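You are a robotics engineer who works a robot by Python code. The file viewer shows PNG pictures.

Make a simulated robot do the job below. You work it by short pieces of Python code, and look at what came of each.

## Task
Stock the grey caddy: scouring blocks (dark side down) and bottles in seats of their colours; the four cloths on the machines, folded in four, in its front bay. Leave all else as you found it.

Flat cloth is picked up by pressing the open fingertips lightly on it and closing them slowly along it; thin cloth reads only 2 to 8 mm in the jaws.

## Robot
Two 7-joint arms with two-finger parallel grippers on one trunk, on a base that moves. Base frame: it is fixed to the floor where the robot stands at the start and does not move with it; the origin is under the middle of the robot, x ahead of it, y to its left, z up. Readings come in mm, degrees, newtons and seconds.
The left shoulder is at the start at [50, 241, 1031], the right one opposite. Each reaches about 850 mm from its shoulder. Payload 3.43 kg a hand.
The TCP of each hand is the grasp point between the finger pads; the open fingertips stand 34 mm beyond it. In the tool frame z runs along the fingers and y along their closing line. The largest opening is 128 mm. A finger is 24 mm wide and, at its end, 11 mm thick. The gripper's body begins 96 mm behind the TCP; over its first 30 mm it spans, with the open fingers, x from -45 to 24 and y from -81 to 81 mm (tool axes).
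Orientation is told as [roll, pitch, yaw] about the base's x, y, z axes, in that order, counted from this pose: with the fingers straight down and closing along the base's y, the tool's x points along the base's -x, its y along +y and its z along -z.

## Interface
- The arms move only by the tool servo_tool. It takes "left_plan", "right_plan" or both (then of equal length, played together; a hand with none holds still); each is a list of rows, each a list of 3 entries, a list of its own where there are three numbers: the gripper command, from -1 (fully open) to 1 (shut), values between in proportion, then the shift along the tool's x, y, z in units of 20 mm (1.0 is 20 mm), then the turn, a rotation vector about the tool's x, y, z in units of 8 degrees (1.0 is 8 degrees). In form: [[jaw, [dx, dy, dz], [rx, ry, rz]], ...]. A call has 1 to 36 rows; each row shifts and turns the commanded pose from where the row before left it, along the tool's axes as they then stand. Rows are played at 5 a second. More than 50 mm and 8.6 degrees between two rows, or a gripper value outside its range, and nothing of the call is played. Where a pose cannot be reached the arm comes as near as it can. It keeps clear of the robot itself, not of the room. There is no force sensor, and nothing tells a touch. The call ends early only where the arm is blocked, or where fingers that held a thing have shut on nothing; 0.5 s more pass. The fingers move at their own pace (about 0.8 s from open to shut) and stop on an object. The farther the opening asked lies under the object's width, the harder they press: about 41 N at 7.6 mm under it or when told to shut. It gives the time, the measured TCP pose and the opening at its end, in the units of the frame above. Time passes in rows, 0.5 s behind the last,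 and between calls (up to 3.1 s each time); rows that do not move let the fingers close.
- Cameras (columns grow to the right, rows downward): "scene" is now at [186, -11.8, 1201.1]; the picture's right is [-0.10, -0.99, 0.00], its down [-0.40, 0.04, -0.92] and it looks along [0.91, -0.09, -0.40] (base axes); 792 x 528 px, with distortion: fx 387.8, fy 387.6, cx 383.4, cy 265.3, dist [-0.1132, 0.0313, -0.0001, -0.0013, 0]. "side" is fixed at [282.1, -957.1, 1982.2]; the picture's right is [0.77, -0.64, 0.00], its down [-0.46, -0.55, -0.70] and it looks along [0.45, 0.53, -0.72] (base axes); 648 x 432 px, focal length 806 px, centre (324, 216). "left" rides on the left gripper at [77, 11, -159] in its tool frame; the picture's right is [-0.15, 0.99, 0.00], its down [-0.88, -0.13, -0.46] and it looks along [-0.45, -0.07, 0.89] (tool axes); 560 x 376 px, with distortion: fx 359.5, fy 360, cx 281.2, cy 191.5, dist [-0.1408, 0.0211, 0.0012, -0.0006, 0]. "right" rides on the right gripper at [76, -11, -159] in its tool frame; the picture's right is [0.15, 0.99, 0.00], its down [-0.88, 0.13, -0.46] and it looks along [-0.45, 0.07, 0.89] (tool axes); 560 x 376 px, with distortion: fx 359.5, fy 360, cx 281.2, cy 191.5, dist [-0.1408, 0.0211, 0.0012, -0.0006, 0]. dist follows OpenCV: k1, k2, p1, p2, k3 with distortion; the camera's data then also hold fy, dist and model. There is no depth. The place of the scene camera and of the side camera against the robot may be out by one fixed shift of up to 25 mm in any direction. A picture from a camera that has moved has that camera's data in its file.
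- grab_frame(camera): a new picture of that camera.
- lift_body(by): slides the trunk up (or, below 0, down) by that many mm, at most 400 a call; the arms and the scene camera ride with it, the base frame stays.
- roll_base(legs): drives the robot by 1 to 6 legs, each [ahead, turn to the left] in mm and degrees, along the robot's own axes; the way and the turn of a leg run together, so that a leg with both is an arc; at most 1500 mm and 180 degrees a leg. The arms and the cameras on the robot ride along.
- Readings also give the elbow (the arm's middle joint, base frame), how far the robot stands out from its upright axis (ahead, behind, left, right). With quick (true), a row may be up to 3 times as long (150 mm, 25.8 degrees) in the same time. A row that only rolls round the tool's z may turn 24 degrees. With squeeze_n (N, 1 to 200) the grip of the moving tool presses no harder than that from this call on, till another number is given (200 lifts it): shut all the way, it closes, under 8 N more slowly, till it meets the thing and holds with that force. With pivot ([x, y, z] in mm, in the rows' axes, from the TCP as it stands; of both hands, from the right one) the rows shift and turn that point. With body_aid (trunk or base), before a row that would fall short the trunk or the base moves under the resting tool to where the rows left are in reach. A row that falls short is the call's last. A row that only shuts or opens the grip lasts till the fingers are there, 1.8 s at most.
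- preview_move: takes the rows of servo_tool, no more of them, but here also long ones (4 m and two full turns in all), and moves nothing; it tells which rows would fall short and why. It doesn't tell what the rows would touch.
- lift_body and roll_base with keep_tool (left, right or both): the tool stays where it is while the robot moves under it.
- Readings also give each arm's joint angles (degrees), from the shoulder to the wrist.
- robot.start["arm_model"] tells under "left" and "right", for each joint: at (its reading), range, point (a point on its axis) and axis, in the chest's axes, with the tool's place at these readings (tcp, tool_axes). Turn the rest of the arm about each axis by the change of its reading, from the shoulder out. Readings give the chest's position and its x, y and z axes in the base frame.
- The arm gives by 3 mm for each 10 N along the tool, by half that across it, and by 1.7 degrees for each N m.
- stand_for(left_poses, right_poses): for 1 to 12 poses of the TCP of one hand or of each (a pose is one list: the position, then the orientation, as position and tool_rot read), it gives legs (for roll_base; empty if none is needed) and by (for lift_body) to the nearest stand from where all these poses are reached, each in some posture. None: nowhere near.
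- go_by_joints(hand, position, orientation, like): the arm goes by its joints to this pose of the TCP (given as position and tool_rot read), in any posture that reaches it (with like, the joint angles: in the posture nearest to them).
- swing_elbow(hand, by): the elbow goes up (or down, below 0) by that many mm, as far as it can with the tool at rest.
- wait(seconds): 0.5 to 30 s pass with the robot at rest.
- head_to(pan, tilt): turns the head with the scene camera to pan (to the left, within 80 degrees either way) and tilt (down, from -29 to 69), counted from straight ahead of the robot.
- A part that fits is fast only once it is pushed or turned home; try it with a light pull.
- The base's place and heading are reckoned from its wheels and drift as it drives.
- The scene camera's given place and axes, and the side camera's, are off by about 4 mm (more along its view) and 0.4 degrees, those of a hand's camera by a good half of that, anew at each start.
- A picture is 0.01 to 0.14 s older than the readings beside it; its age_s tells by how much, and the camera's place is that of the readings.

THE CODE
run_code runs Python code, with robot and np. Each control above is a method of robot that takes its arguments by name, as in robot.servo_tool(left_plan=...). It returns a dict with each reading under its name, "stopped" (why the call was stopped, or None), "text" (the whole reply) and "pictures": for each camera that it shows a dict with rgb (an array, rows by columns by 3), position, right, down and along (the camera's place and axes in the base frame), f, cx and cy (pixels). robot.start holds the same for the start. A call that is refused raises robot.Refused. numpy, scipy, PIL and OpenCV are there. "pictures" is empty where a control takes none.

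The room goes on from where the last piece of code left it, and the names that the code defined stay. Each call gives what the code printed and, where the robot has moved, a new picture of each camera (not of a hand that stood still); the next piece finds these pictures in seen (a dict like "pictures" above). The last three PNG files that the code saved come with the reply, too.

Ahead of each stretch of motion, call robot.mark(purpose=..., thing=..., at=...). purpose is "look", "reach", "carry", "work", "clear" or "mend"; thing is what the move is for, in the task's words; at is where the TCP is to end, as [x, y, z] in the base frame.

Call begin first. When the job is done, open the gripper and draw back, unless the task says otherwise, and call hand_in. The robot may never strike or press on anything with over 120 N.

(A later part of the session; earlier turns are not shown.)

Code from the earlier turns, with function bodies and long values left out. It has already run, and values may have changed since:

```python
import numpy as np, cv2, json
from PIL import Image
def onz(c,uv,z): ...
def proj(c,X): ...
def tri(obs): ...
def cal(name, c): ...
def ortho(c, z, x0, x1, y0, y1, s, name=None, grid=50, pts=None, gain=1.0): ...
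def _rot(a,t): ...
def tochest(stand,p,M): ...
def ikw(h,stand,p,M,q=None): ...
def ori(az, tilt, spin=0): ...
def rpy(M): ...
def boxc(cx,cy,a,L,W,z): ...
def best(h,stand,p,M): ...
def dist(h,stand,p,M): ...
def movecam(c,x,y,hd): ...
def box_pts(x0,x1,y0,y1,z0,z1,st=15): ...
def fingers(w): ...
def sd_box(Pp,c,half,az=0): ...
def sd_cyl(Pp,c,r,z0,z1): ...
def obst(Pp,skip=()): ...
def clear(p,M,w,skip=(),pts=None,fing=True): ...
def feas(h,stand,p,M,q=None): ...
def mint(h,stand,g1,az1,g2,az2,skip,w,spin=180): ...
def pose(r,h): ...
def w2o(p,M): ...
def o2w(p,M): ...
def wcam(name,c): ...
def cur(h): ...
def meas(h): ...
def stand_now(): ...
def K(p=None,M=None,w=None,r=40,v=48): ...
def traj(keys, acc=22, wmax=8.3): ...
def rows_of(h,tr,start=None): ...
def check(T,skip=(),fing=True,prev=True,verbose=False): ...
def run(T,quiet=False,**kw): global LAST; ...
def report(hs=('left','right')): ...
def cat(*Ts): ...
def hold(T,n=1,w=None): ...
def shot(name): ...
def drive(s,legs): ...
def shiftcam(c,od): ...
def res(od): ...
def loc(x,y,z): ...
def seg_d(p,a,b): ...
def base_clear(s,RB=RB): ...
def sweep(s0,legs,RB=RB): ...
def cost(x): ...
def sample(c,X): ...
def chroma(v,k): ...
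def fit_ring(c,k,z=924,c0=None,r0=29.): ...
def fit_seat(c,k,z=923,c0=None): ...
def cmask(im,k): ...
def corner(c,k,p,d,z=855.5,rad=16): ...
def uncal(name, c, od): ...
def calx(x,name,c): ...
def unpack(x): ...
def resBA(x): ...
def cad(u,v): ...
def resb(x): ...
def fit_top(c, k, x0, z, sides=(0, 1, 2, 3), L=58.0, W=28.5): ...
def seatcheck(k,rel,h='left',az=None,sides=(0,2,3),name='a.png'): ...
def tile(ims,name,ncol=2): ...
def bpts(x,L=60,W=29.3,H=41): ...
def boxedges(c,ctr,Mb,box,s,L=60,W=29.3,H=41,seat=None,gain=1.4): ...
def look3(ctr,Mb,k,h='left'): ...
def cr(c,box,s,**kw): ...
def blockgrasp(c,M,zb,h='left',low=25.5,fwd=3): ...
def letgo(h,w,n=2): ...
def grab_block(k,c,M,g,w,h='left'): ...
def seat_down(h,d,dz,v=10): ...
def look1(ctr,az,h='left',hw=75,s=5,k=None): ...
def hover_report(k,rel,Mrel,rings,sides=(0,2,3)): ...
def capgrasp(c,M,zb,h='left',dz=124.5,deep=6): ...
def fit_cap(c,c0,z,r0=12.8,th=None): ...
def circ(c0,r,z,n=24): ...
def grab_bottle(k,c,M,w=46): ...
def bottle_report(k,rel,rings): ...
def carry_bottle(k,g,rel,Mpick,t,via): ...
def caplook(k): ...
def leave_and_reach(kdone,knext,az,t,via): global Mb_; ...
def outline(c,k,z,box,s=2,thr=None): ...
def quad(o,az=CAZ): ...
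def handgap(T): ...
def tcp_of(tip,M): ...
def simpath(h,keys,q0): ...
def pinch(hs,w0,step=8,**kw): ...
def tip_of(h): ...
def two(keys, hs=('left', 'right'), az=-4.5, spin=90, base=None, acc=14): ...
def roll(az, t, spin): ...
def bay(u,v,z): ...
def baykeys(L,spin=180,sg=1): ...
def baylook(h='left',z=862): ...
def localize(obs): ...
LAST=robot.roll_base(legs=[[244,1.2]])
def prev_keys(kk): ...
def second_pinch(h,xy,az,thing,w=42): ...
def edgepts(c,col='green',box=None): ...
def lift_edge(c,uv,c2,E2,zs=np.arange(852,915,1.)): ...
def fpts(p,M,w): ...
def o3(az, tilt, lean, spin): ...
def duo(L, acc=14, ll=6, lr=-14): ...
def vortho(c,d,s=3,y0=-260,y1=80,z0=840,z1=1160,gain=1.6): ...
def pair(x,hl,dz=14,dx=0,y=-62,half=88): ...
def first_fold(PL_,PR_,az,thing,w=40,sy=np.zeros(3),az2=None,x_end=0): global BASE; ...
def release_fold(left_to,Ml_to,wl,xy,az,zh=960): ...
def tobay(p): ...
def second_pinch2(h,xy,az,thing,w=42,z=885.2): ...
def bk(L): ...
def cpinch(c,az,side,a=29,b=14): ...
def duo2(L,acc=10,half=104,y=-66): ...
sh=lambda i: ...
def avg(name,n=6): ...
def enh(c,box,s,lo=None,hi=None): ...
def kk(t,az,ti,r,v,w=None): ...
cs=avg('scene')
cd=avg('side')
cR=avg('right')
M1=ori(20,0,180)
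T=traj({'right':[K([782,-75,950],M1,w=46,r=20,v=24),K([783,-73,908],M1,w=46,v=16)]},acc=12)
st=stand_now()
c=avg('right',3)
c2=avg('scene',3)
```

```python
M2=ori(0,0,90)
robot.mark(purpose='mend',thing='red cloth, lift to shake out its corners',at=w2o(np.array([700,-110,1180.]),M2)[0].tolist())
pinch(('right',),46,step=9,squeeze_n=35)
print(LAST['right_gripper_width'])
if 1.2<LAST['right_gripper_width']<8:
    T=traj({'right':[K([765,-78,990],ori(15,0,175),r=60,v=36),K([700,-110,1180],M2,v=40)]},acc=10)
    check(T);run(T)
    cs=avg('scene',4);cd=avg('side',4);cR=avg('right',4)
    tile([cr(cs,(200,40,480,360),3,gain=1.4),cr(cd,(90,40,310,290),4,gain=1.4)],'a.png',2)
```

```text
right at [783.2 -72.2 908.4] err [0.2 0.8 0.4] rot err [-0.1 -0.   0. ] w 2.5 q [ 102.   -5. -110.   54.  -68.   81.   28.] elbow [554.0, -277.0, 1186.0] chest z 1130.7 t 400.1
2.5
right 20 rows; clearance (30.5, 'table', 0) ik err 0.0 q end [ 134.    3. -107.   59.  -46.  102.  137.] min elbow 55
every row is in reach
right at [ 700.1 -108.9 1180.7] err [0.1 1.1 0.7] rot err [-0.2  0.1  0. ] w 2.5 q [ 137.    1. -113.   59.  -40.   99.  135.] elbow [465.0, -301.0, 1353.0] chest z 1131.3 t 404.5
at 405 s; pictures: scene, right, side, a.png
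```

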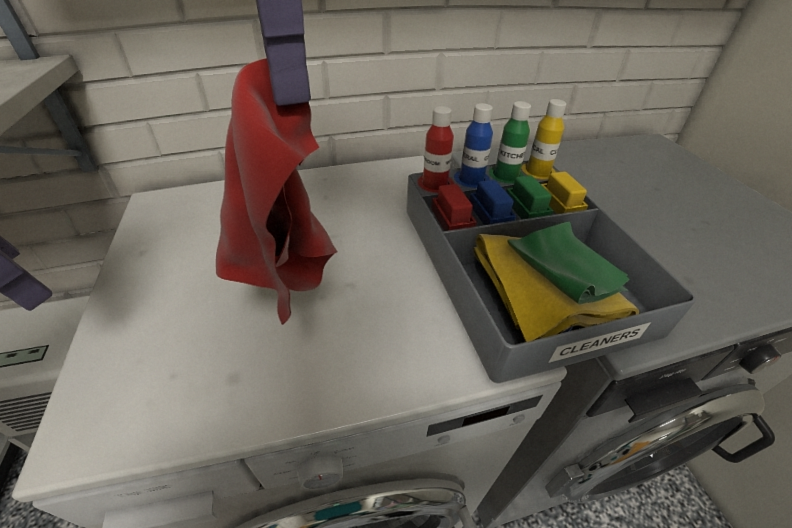

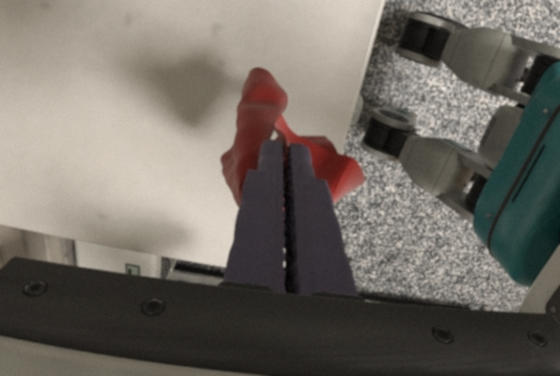

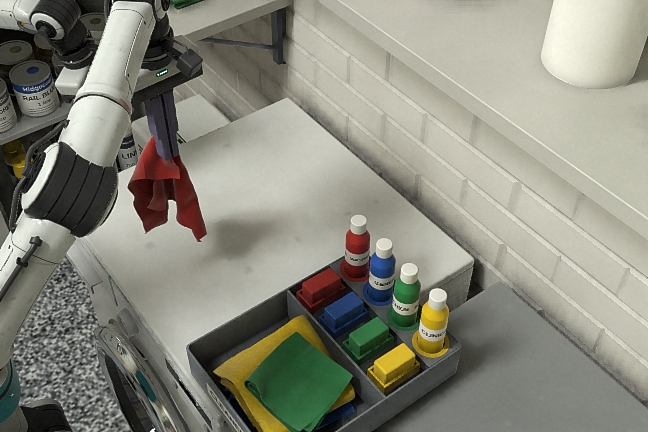

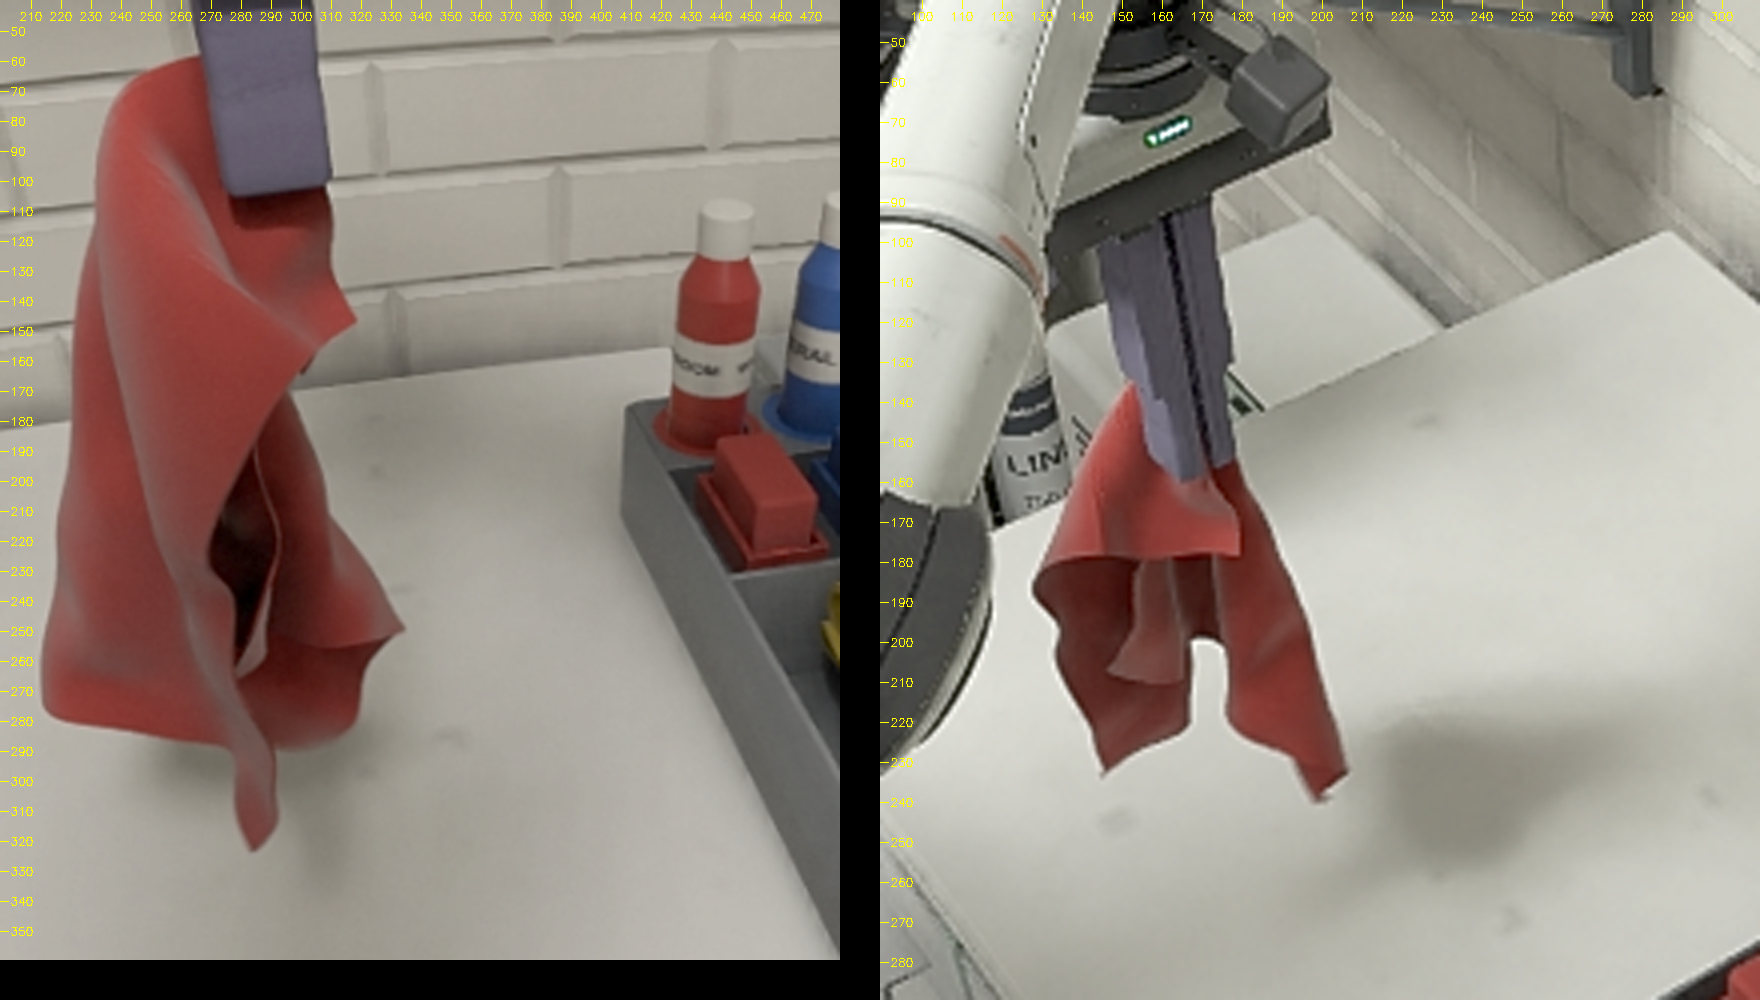

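```python
cs=avg('scene',8);cd=avg('side',10);cR=avg('right',8)
tile([cr(cs,(205,95,345,330),5,gain=1.9),cr(cd,(120,128,215,246),10,gain=1.6)],'a.png',2)
tile([cr(cR,(205,55,380,220),6,gain=1.6)],'b.png',1)
for a,b in [((318,146),(179,178)),((284,323),(145,232)),((334,249),(206,233)),((334,249),(199,240)),((279,265),(147,207)),((279,265),(165,210)),((215,277),(170,199)),((269,222),(128,187))]:
    X,e=tri([(cs,a),(cd,b)]);print(a,b,X,e,proj(cR,X),np.linalg.norm(X-np.array([700,-121,1172])).round())
```

```text
(318, 146) (179, 178) [ 702.8 -124.1 1105.8] [array([0.2, 0.3]), array([-0. , -0.2])] [279.8 115.5] 66.0
(284, 323) (145, 232) [651.6 -67.1 968.1] [array([-1. , -1.4]), array([-0.3,  0.9])] [319.  140.2] 216.0
(334, 249) (206, 233) [ 731.6 -132.9  970.1] [array([1.2, 1.5]), array([ 0.2, -1.2])] [252.6  67.3] 205.0
(334, 249) (199, 240) [ 718.2 -134.8  973.7] [array([5.3, 6.6]), array([ 1. , -5.2])] [266.1  67.9] 200.0
(279, 265) (147, 207) [ 661.6  -75.  1028.5] [array([-0.7, -0.9]), array([-0.1,  0.6])] [316.4 151.8] 156.0
(279, 265) (165, 210) [ 692.6  -73.6 1000.7] [array([-0.4, -0.5]), array([-0. ,  0.3])] [282.7 138.7] 178.0
(215, 277) (170, 199) [738.7  -6.  954.2] [array([3.8, 3.7]), array([ 0.1, -3.1])] [234.8 175. ] 249.0
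(269, 222) (128, 187) [ 637.3  -76.5 1089.7] [array([-1.1, -1.2]), array([-0. ,  0.7])] [354.9 182.8] 113.0
at 405 s; pictures: a.png, b.png
```

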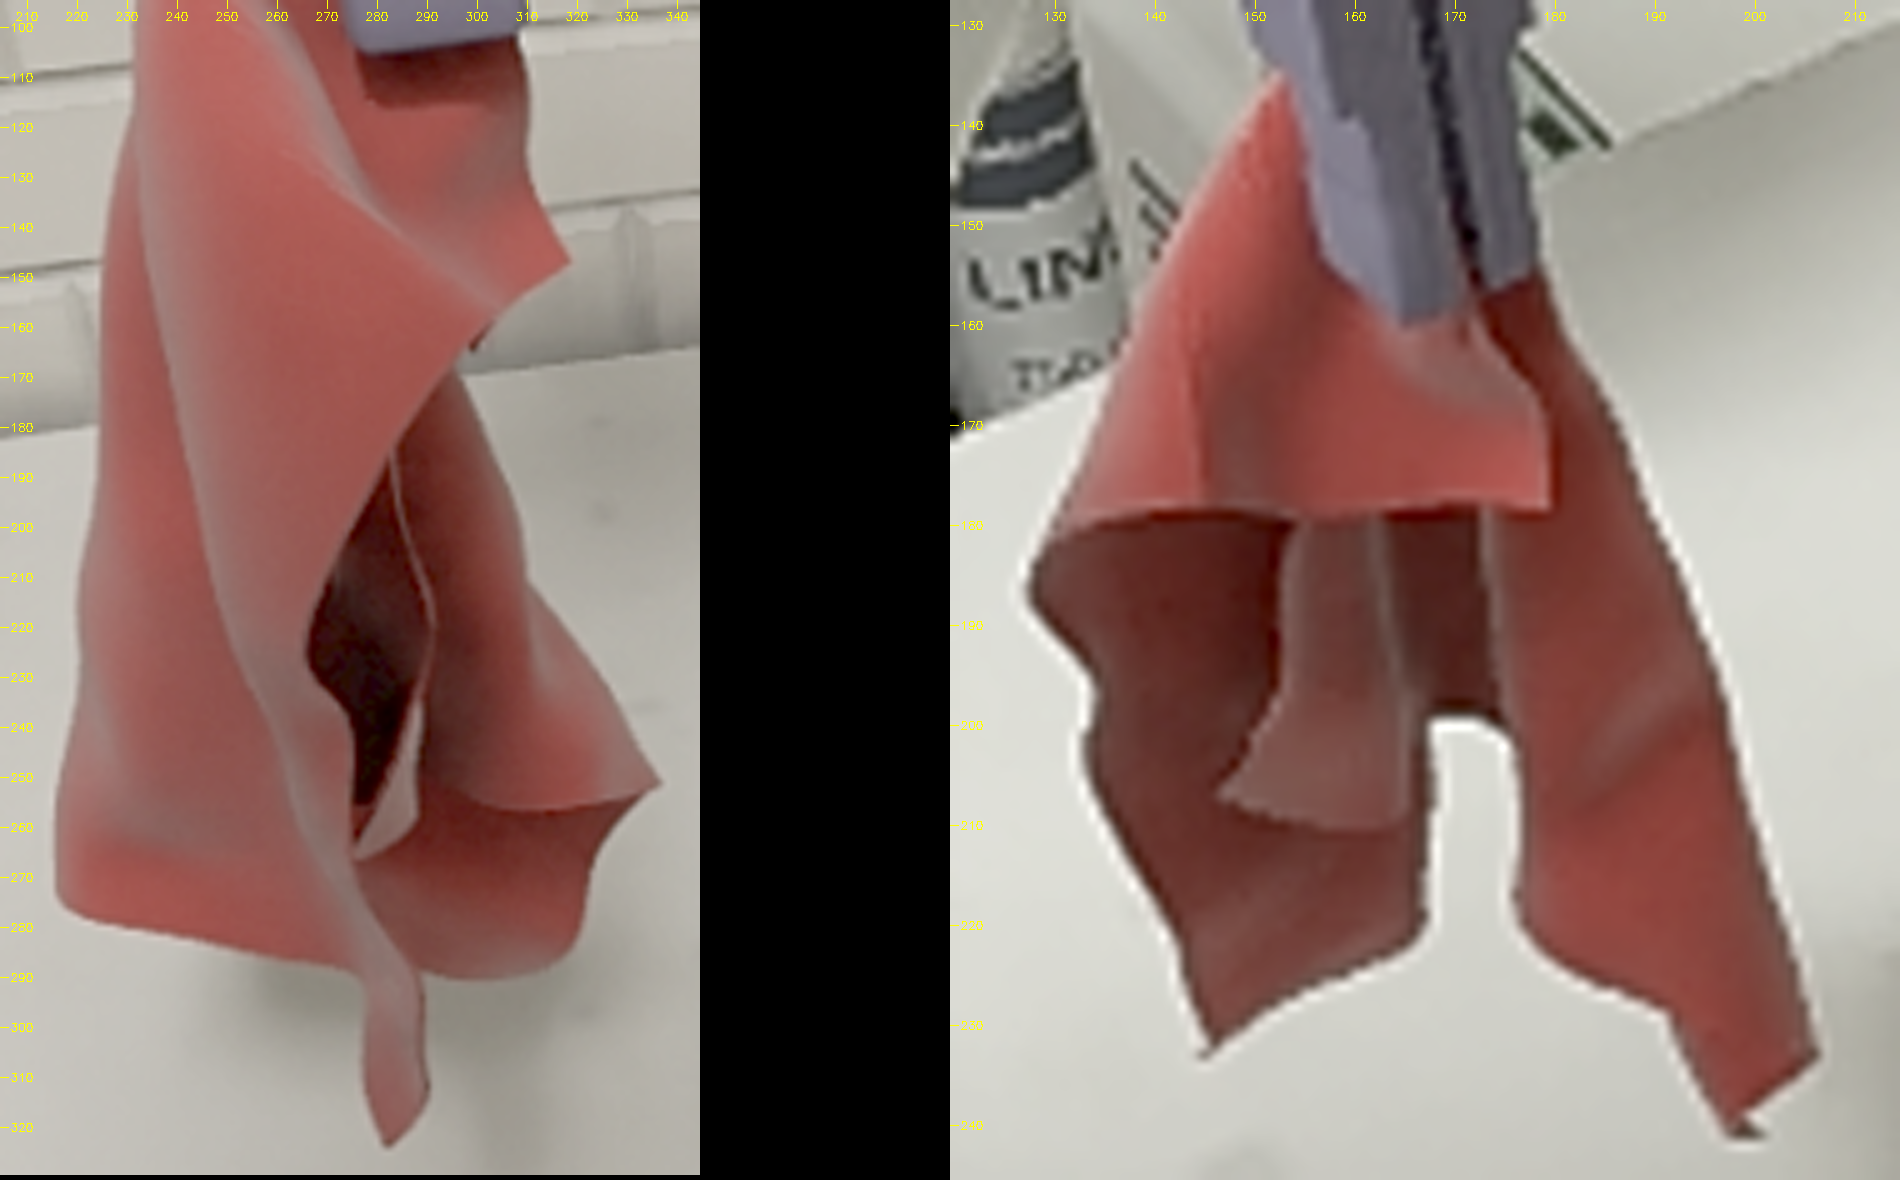

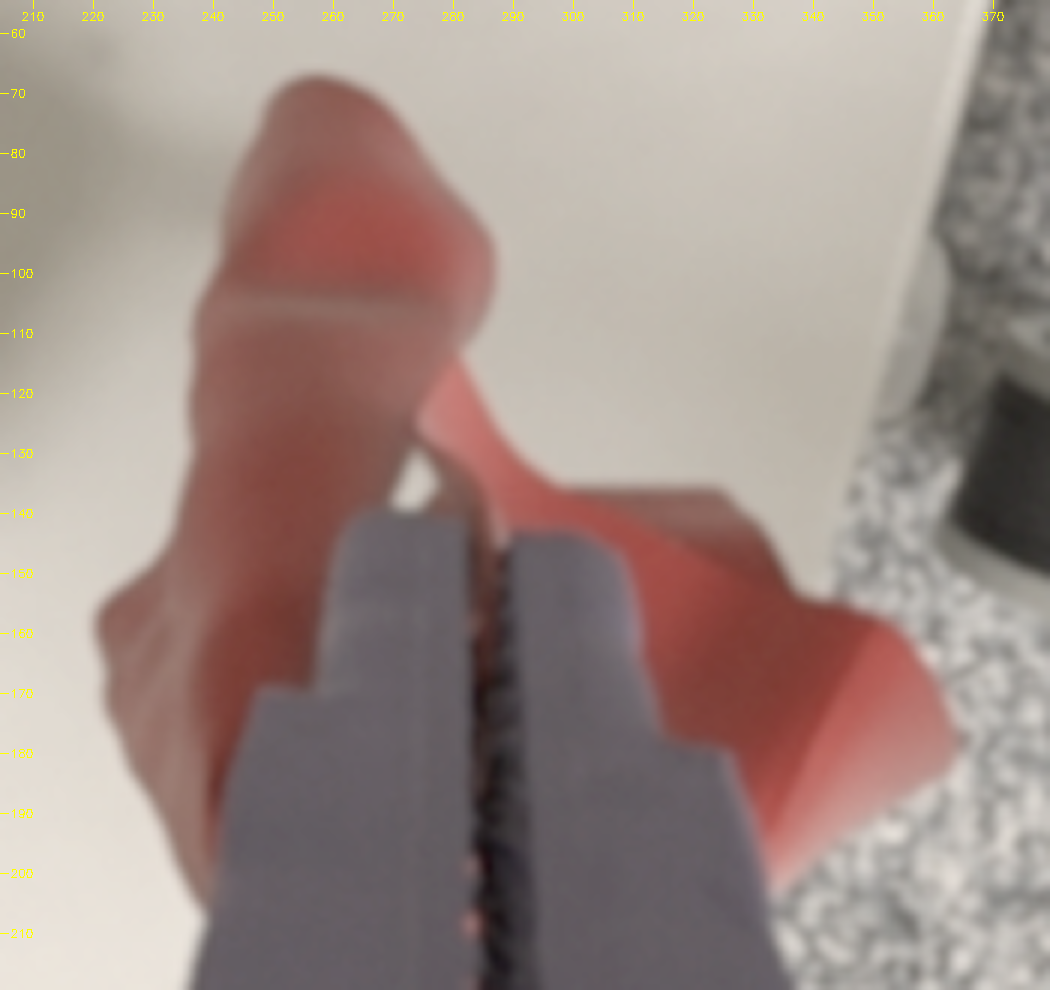

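```python
am=robot.start['arm_model']
print([ (j['range']) for j in am['right']['joints']] if isinstance(am['right'],dict) and 'joints' in am['right'] else am['right'])
print(LAST['left_joint angles'],LAST['right_joint angles'])
for a,b in [((283,324),(145,233)),((291,313),(153,227)),((278,305),(142,221)),((289,295),(166,221)),((275,255),(133,203)),((276,266),(146.5,207)),((288,259),(165,210))]:
    X,e=tri([(cs,a),(cd,b)]);print(a,b,X,e,proj(cR,X))
```

```text
{'at': [153.01, 26.18, -123.87, 83.31, -37.15, 99.58, -135.65], 'range': [[-66.0, 170.0], [-23.0, 147.0], [-147.0, 147.0], [2.0, 144.0], [-164.0, 164.0], [-115.0, 115.0], [-172.0, 172.0]], 'point': [[50.0, -176.7, 0.0], [50.0, -241.1, 0.0], [87.9, -282.2, 74.4], [189.5, -363.0, 249.4], [263.8, -307.4, 281.0], [407.8, -166.9, 314.9], [407.8, -166.9, 259.9]], 'axis': [[0.0, -1.0, 0.0], [0.8911, 0.0, -0.4538], [0.4073, -0.4413, 0.7996], [-0.6283, 0.5001, 0.596], [0.7058, 0.6886, 0.1662], [-0.6984, 0.7157, 0.0006], [-0.0005, 0.0004, -1.0]], 'slides': [False, False, False, False, False, False, False], 'tcp': [407.7, -166.9, 78.9], 'tool_axes': [[-1.0, 0.0009, 0.0005], [0.0009, 1.0, 0.0004], [-0.0005, 0.0004, -1.0]]}
[117.6, 57.6, -99.8, 110.0, -83.5, 90.3, 3.6] [137.1, 1.1, -113.4, 58.7, -39.7, 99.4, 134.6]
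(283, 324) (145, 233) [652.  -66.2 965.6] [array([-0.5, -0.8]), array([-0.1,  0.5])] [318.3 140.2]
(291, 313) (153, 227) [662.8 -73.3 972.2] [array([-3.5, -4.9]), array([-0.9,  3.2])] [310.2 134.4]
(278, 305) (142, 221) [651.  -66.3 994.2] [array([-1.3, -1.7]), array([-0.3,  1.1])] [321.9 149.4]
(289, 295) (166, 221) [687.9 -74.2 970.4] [array([-3.6, -4.7]), array([-0.8,  3.3])] [286.9 129.7]
(275, 255) (133, 203) [ 640.2  -76.  1055.3] [array([1.1, 1.3]), array([ 0.1, -0.8])] [343.9 165.4]
(276, 266) (146.5, 207) [ 662.   -72.7 1027.1] [array([-0.3, -0.4]), array([-0. ,  0.3])] [315.4 153.6]
(288, 259) (165, 210) [ 688.2  -82.7 1010. ] [array([-0.7, -0.9]), array([-0.1,  0.6])] [288.7 133.5]
at 405 s; pictures: none, as the robot has not moved
```

```python
st=stand_now();qL=np.array(LAST['left_joint angles']);qR=np.array(LAST['right_joint angles'])
B0=np.array([652,-67,966.])-np.array([700,-109,1180.7])
res=[]
for X,Y,Z in [(740,-110,1180),(780,-110,1180),(740,-150,1180),(780,-150,1180),(800,-150,1180),(780,-70,1180)]:
  for ph in (-20,-30,-40):
    pr=np.array([X,Y,Z],float);Mr=ori(ph,0,90)
    ok,q,_=feas('right',st,pr,Mr,qR)
    if not ok:print(X,Y,ph,'right no');continue
    B=pr+_rot([0,0,1],np.radians(ph))@B0
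    for d in (-15,-30):
      for ti in (45,60):
        M=ori(ph+d,ti,180);f=_rot([0,0,1],np.radians(ph))@np.array([1.,0,0])
        tip=B+22*f+[0,0,6]
        p=tcp_of(tip,M)
        ok2,q2,pts=feas('left',st,p,M,qL);ok3,q3,pts3=feas('left',st,p-60*M[:,2],M,q2)
        if ok2 and ok3:print(X,Y,ph,'qR7',q[6].round(),q[3].round(),'d',d,'tilt',ti,q2.round(),q3[3].round(),'elbow',pts[3].round(),'wrist',pts[5].round(),clear(p,M,40,(),pts))
```

```text
740 -110 -20 qR7 148.0 43.0 d -15 tilt 45 [ 104.   41.  -98.  132. -124.   66.   73.] 138.0 elbow [ 585.  347. 1190.] wrist [ 574.   48. 1162.] (np.float64(110.8), 'table')
740 -110 -20 qR7 148.0 43.0 d -30 tilt 45 [ 101.   49.  -95.  128. -114.   53.   47.] 134.0 elbow [ 564.  382. 1171.] wrist [ 607.   85. 1162.] (np.float64(110.8), 'table')
740 -110 -30 qR7 157.0 43.0 d -15 tilt 45 [ 102.   47.  -96.  128. -117.   56.   54.] 135.0 elbow [ 570.  373. 1175.] wrist [ 604.   74. 1162.] (np.float64(110.8), 'table')
740 -110 -30 qR7 157.0 43.0 d -30 tilt 45 [  98.   52.  -94.  122. -100.   47.   24.] 127.0 elbow [ 557.  393. 1161.] wrist [ 643.  105. 1162.] (np.float64(110.8), 'table')
740 -110 -30 qR7 157.0 43.0 d -30 tilt 60 [  88.   61.  -93.  128. -120.   30.   31.] 135.0 elbow [ 524.  426. 1125.] wrist [ 622.  142. 1106.] (np.float64(108.9), 'table')
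740 -110 -40 qR7 166.0 43.0 d -15 tilt 45 [  99.   50.  -94.  123. -106.   49.   33.] 128.0 elbow [ 562.  386. 1164.] wrist [ 638.   95. 1162.] (np.float64(110.8), 'table')
740 -110 -40 qR7 166.0 43.0 d -15 tilt 60 [  87.   59.  -92.  130. -130.   35.   43.] 137.0 elbow [ 532.  420. 1122.] wrist [ 613.  131. 1106.] (np.float64(108.9), 'table')
740 -110 -40 qR7 166.0 43.0 d -30 tilt 45 [ 96.  52. -91. 114. -85.  47.  -1.] 117.0 elbow [ 558.  392. 1152.] wrist [ 682.  118. 1162.] (np.float64(110.8), 'table')
740 -110 -40 qR7 166.0 43.0 d -30 tilt 60 [ 88.  60. -92. 119. -85.  27.  -9.] 123.0 elbow [ 527.  424. 1124.] wrist [ 667.  159. 1106.] (np.float64(108.9), 'table')
780 -110 -20 right no
780 -110 -30 right no
780 -110 -40 right no
740 -150 -20 qR7 146.0 49.0 d -15 tilt 45 [ 105.   33.  -99.  127. -124.   67.   77.] 134.0 elbow [ 605.  305. 1200.] wrist [ 574.    8. 1162.] (np.float64(110.8), 'table')
740 -150 -20 qR7 146.0 49.0 d -30 tilt 45 [ 102.   41.  -96.  125. -116.   54.   53.] 131.0 elbow [ 589.  344. 1179.] wrist [ 607.   45. 1162.] (np.float64(110.8), 'table')
740 -150 -30 qR7 155.0 49.0 d -15 tilt 45 [ 102.   39.  -97.  125. -119.   57.   60.] 132.0 elbow [ 594.  334. 1183.] wrist [ 604.   34. 1162.] (np.float64(110.8), 'table')
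740 -150 -30 qR7 155.0 49.0 d -30 tilt 45 [  99.   44.  -94.  119. -104.   48.   30.] 125.0 elbow [ 582.  359. 1167.] wrist [ 643.   65. 1162.] (np.float64(110.8), 'table')
740 -150 -30 qR7 155.0 49.0 d -30 tilt 60 [  87.   53.  -92.  127. -128.   34.   40.] 134.0 elbow [ 556.  395. 1120.] wrist [ 622.  102. 1106.] (np.float64(108.9), 'table')
740 -150 -40 qR7 164.0 49.0 d -15 tilt 45 [ 100.   42.  -95.  120. -109.   50.   39.] 126.0 elbow [ 586.  351. 1171.] wrist [ 638.   55. 1162.] (np.float64(110.8), 'table')
740 -150 -40 qR7 164.0 49.0 d -15 tilt 60 [  87.   51.  -91.  128. -136.   39.   50.] 136.0 elbow [ 563.  387. 1118.] wrist [ 613.   90. 1106.] (np.float64(108.9), 'table')
740 -150 -40 qR7 164.0 49.0 d -30 tilt 45 [ 96.  45. -92. 112. -89.  46.   6.] 116.0 elbow [ 581.  362. 1156.] wrist [ 682.   78. 1162.] (np.float64(110.8), 'table')
740 -150 -40 qR7 164.0 49.0 d -30 tilt 60 [ 88.  53. -93. 118. -96.  27.   4.] 123.0 elbow [ 555.  397. 1124.] wrist [ 667.  119. 1106.] (np.float64(108.9), 'table')
780 -150 -20 qR7 137.0 25.0 d -15 tilt 45 [ 104.   33.  -99.  120. -122.   62.   70.] 127.0 elbow [ 605.  307. 1193.] wrist [ 614.    8. 1162.] (np.float64(110.8), 'table')
780 -150 -20 qR7 137.0 25.0 d -15 tilt 60 [  83.   38.  -88.  129. -152.   67.   74.] 140.0 elbow [ 598.  332. 1101.] wrist [ 578.   33. 1106.] (np.float64(108.9), 'table')
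780 -150 -20 qR7 137.0 25.0 d -30 tilt 45 [ 100.   40.  -96.  117. -112.   51.   45.] 124.0 elbow [ 592.  340. 1175.] wrist [ 647.   45. 1162.] (np.float64(110.8), 'table')
780 -150 -20 qR7 137.0 25.0 d -30 tilt 60 [  87.   48.  -92.  125. -140.   43.   56.] 135.0 elbow [ 573.  374. 1119.] wrist [ 620.   78. 1106.] (np.float64(108.9), 'table')
780 -150 -30 qR7 147.0 25.0 d -15 tilt 45 [ 101.   38.  -97.  117. -116.   54.   52.] 124.0 elbow [ 596.  331. 1179.] wrist [ 644.   34. 1162.] (np.float64(110.8), 'table')
780 -150 -30 qR7 147.0 25.0 d -15 tilt 60 [  88.   45.  -93.  126. -145.   49.   64.] 136.0 elbow [ 581.  363. 1121.] wrist [ 613.   65. 1106.] (np.float64(108.9), 'table')
780 -150 -30 qR7 147.0 25.0 d -30 tilt 45 [ 98.  42. -93. 111. -99.  47.  21.] 116.0 elbow [ 588.  350. 1162.] wrist [ 683.   65. 1162.] (np.float64(110.8), 'table')
780 -150 -30 qR7 147.0 25.0 d -30 tilt 60 [  88.   50.  -93.  118. -119.   30.   30.] 126.0 elbow [ 564.  386. 1124.] wrist [ 662.  102. 1106.] (np.float64(108.9), 'table')
780 -150 -40 qR7 157.0 25.0 d -15 tilt 45 [  99.   41.  -95.  111. -105.   48.   31.] 118.0 elbow [ 591.  343. 1167.] wrist [ 678.   55. 1162.] (np.float64(110.8), 'table')
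780 -150 -40 qR7 157.0 25.0 d -15 tilt 60 [  87.   49.  -92.  119. -129.   35.   42.] 128.0 elbow [ 570.  379. 1120.] wrist [ 653.   90. 1106.] (np.float64(108.9), 'table')
780 -150 -40 qR7 157.0 25.0 d -30 tilt 45 [ 95.  42. -90. 103. -84.  47.  -3.] 107.0 elbow [ 590.  348. 1151.] wrist [ 722.   78. 1162.] (np.float64(110.8), 'table')
780 -150 -40 qR7 157.0 25.0 d -30 tilt 60 [ 87.  50. -91. 108. -85.  28.  -9.] 114.0 elbow [ 566.  384. 1119.] wrist [ 707.  119. 1106.] (np.float64(108.9), 'table')
800 -150 -20 right no
800 -150 -30 right no
800 -150 -40 right no
780 -70 -20 right no
780 -70 -30 right no
780 -70 -40 right no
at 405 s; pictures: none, as the robot has not moved
```

```python
ph=-35;pr=np.array([760,-140,1180.]);Mr=ori(ph,0,90)
B=pr+_rot([0,0,1],np.radians(ph))@B0
ML=ori(-52,60,180);f=_rot([0,0,1],np.radians(ph))@np.array([1.,0,0])
pg=tcp_of(B+22*f+[0,0,6],ML);pp=pg-62*ML[:,2]
print(B,pg,pp)
T=traj({'left':[K(pp,ML,w=44,v=26)],'right':[K(pr,Mr)]},acc=7)
check(T);print(handgap(T))
```

```text
[744.8 -78.1 965.3] [744.7 -67.5 988.3] [ 711.6  -25.2 1019.3]
left 15 rows; clearance (101.6, 'lshelf', 0) ik err 0.0 q end [  88.   62.  -86.  136. -128.   43.   46.] min elbow 111
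right 15 rows; clearance (64.1, 'tshelf', 14) ik err 0.0 q end [ 129.   -4. -115.   38.  -45.  106.  157.] min elbow 38
every row is in reach
135.0
at 405 s; pictures: scene, side
```

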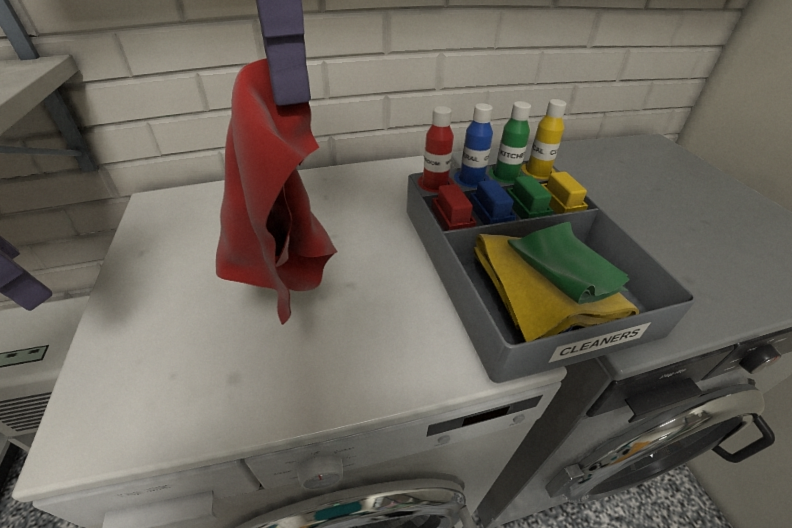

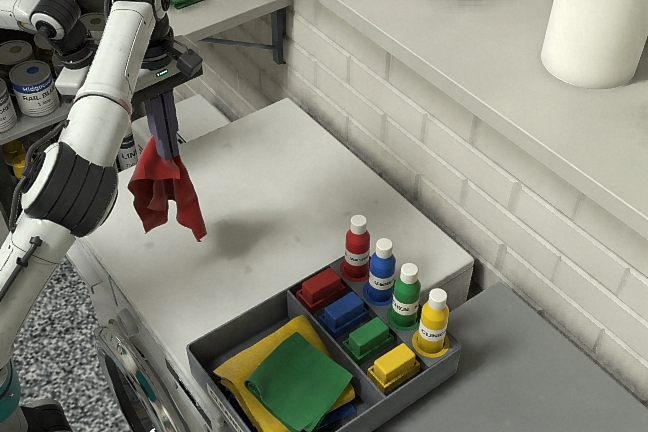

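```python
robot.mark(purpose='mend',thing='red cloth, free corner',at=w2o(pp,ML)[0].tolist())
run(T)
cs=avg('scene',4);cd=avg('side',4);cL=avg('left',4)
Bp=B
print(proj(cs,B),proj(cd,B),proj(cL,B))
u=proj(cs,B).astype(int);v=proj(cd,B).astype(int)
tile([cr(cs,(u[0]-90,u[1]-150,u[0]+90,u[1]+40),4,gain=1.6,pts=[proj(cs,B)]),cr(cd,(v[0]-60,v[1]-90,v[0]+60,v[1]+35),6,gain=1.5,pts=[proj(cd,B)])],'a.png',2)
tile([cr(cL,(130,0,430,300),3,gain=1.6,pts=[proj(cL,B)])],'b.png',1)
```

```text
left at [ 712.5  -24.8 1019.4] err [0.9 0.4 0.1] rot err [-0.1  0.1 -0.2] w 45.8 q [  96.   62.  -96.  136. -129.   39.   50.] elbow [506.0, 434.0, 1148.0] chest z 1131.3 t 408.5
right at [ 760.3 -139.5 1180.7] err [0.3 0.5 0.7] rot err [ 0.  -0.1  0. ] w 2.5 q [ 132.   -5. -122.   38.  -39.  104.  156.] elbow [489.0, -270.0, 1327.0] chest z 1131.3 t 408.5
[283.6 256.1] [194.9 212.3] [296.4 151.1]
at 409 s; pictures: scene, right, left, side, a.png, b.png
```

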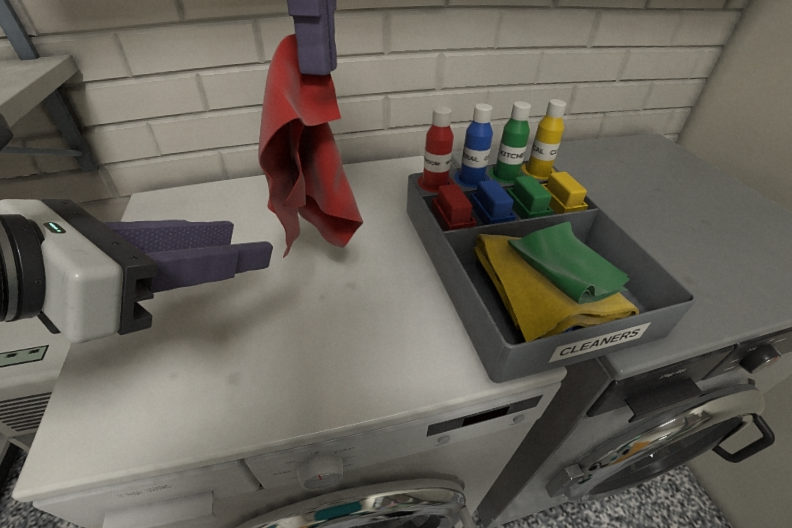

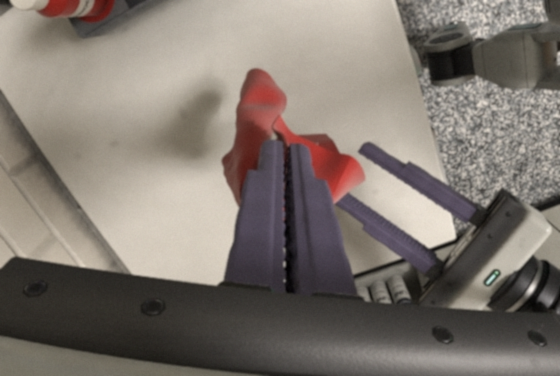

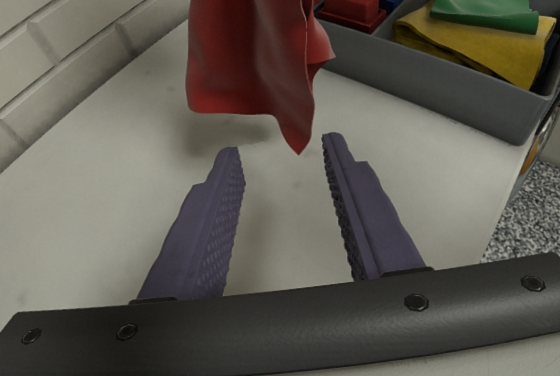

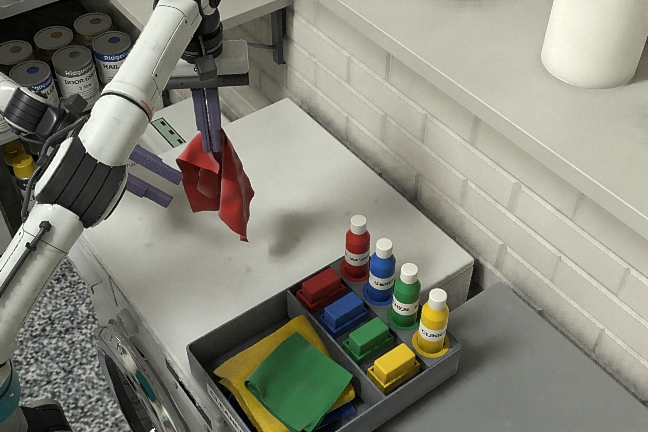

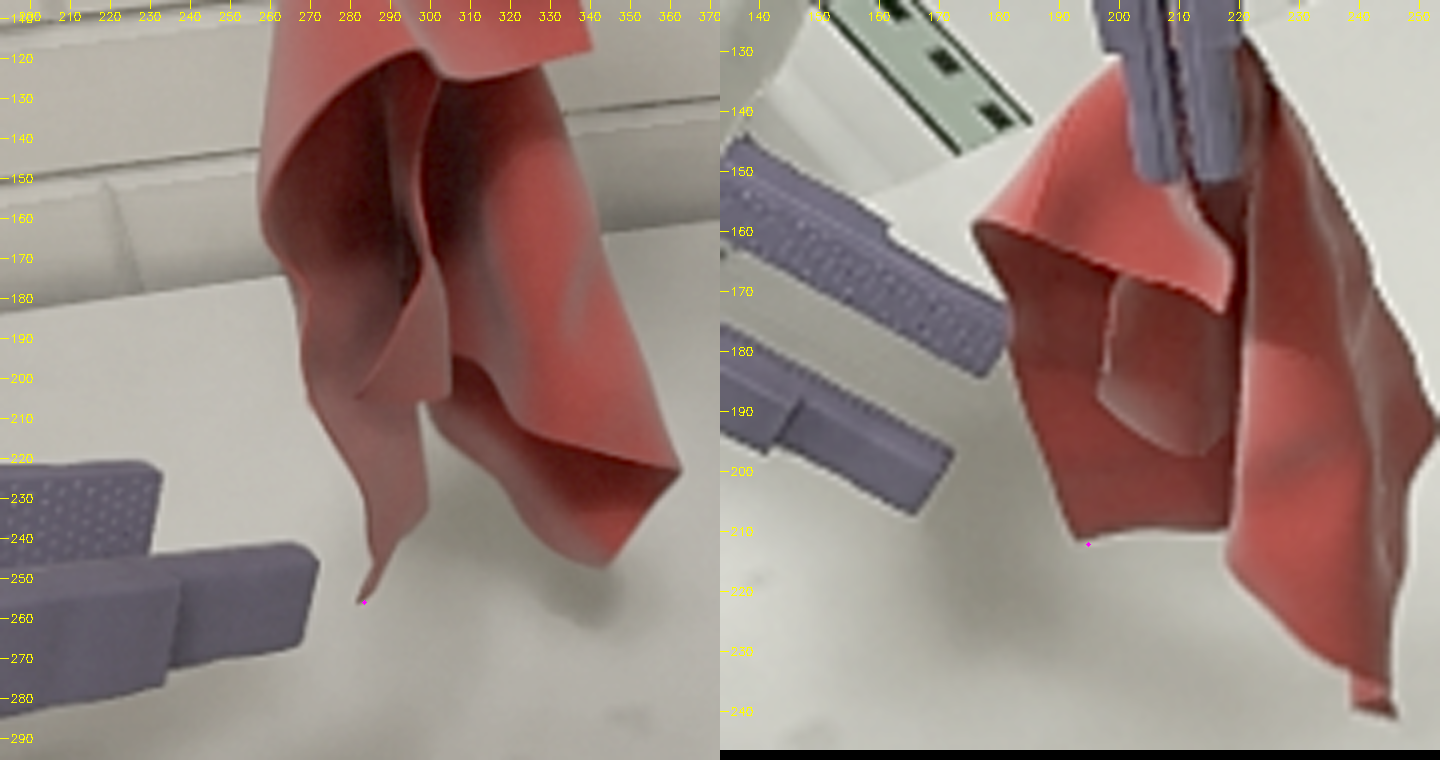

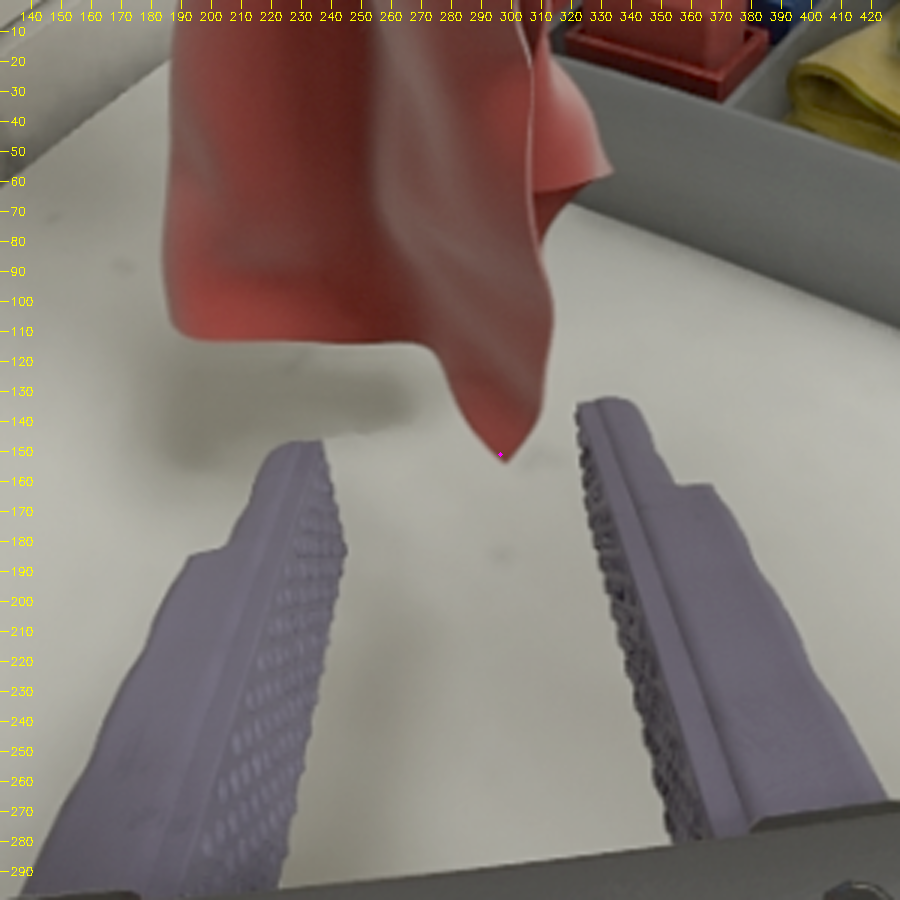

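```python
pl,Ml=cur('left')
def tl(X):return ((X-pl)@Ml).round(1)
for obs in [[(cs,(282,256.5)),(cd,(193.5,211.7)),(cL,(298,154))],[(cs,(270,206)),(cL,(314,102))],[(cs,(284,236)),(cL,(310,134))],[(cs,(300,233)),(cL,(275,117))],[(cs,(292,241)),(cL,(285,137))],[(cs,(281,205.5)),(cd,(196.5,188))],[(cs,(304,205)),(cd,(214,197))]]:
    X,e=tri(obs);print(X,e,tl(X))
```

```text
[742.8 -76.3 966.2] [array([-0. ,  0.4]), array([-0.2,  0.1]), array([-0.7, -1. ])] [-16.2   6.9  78.1]
[ 724.8  -72.8 1036.3] [array([-2.7,  7.9]), array([ -3. , -14.6])] [37.5 18.9 31. ]
[734.1 -80.3 994.7] [array([-2. ,  4.8]), array([-1.6, -8.2])] [ 7.4 16.2 61.9]
[ 779.1 -100.5  964.4] [array([-0.3,  1. ]), array([-0.4, -1.5])] [  2.9  -6.8 114.9]
[762.1 -88.3 965.9] [array([-1.2,  3. ]), array([-1.1, -4.7])] [-5.8 -0.9 96.7]
[ 750.4  -86.3 1026.1] [array([-0.1, -0.1]), array([-0. ,  0.1])] [41.9  7.  59. ]
[ 768.  -109.6 1010.8] [array([-0.4, -0.5]), array([-0. ,  0.4])] [43.3  7.6 91.9]
at 409 s; pictures: none, as the robot has not moved
```

```python
B=np.array([742.8,-76.3,966.2])
for ti in (72,68,64):
    MLg=ori(-52,ti,180);tipB=B+25.5*np.array([np.cos(np.radians(-52)),np.sin(np.radians(-52)),0])+[0,0,3.5]
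    pg=tcp_of(tipB,MLg)
    T=traj({'left':[K(pg,MLg,w=44,v=18)]},acc=8)
    check(T)
    T['right']=[(*cur('right'),0)]*len(T['left']);print(handgap(T))
```

```text
left 6 rows; clearance (106.3, 'table', 5) ik err 0.0 q end [  63.   53.  -77.  129. -161.   36.   57.] min elbow 129
every row is in reach
149.0
left 5 rows; clearance (106.6, 'table', 4) ik err 0.0 q end [  72.   53.  -83.  129. -154.   38.   57.] min elbow 129
every row is in reach
148.0
left 5 rows; clearance (106.9, 'table', 4) ik err 0.0 q end [  79.   51.  -87.  128. -146.   40.   55.] min elbow 128
every row is in reach
146.0
at 410 s; pictures: scene, side
```

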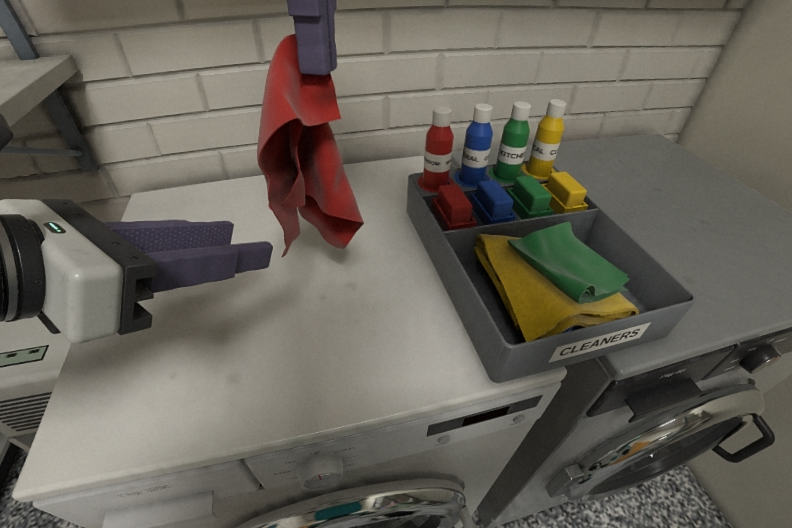

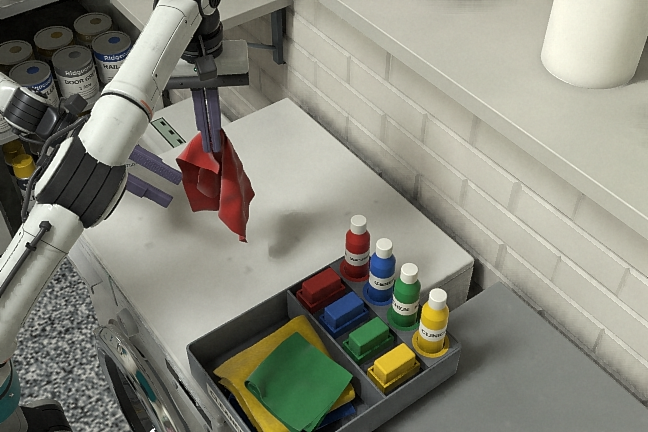

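```python
MLg=ori(-52,68,180);pg=tcp_of(tipB,MLg)
T=traj({'left':[K(pg,MLg,w=44,v=18)]},acc=8)
robot.mark(purpose='mend',thing='red cloth, free corner',at=w2o(pg,MLg)[0].tolist())
run(T)
c0=shot('left');s0=shot('scene');d0=shot('side')
ok=np.linalg.norm(meas('left')[0]-pg)<3
if ok:pinch(('left',),44,step=14,squeeze_n=35)
cs=avg('scene',4);cd=avg('side',4);cL=avg('left',4)
tile([cr(c0,(200,40,380,240),4,gain=1.6),cr(cL,(200,40,380,240),4,gain=1.6)],'a.png',2)
tile([cr(cs,(210,130,390,300),4,gain=1.6),cr(cd,(140,130,260,245),6,gain=1.5)],'b.png',2)
```

```text
left at [739.9 -71.9 983.4] err [ 0.8 -0.4  1. ] rot err [ 0.2 -0.1 -0. ] w 45.8 q [  80.   53.  -92.  129. -157.   36.   64.] elbow [540.0, 400.0, 1096.0] chest z 1131.1 t 411.1
left at [739.9 -72.1 982.5] err [ 0.8 -0.6  0.1] rot err [ 0.2 -0.1  0.1] w 2.0 q [  80.   53.  -92.  129. -157.   36.   64.] elbow [540.0, 400.0, 1095.0] chest z 1131.1 t 413.1
at 414 s; pictures: scene, left, side, a.png, b.png
```

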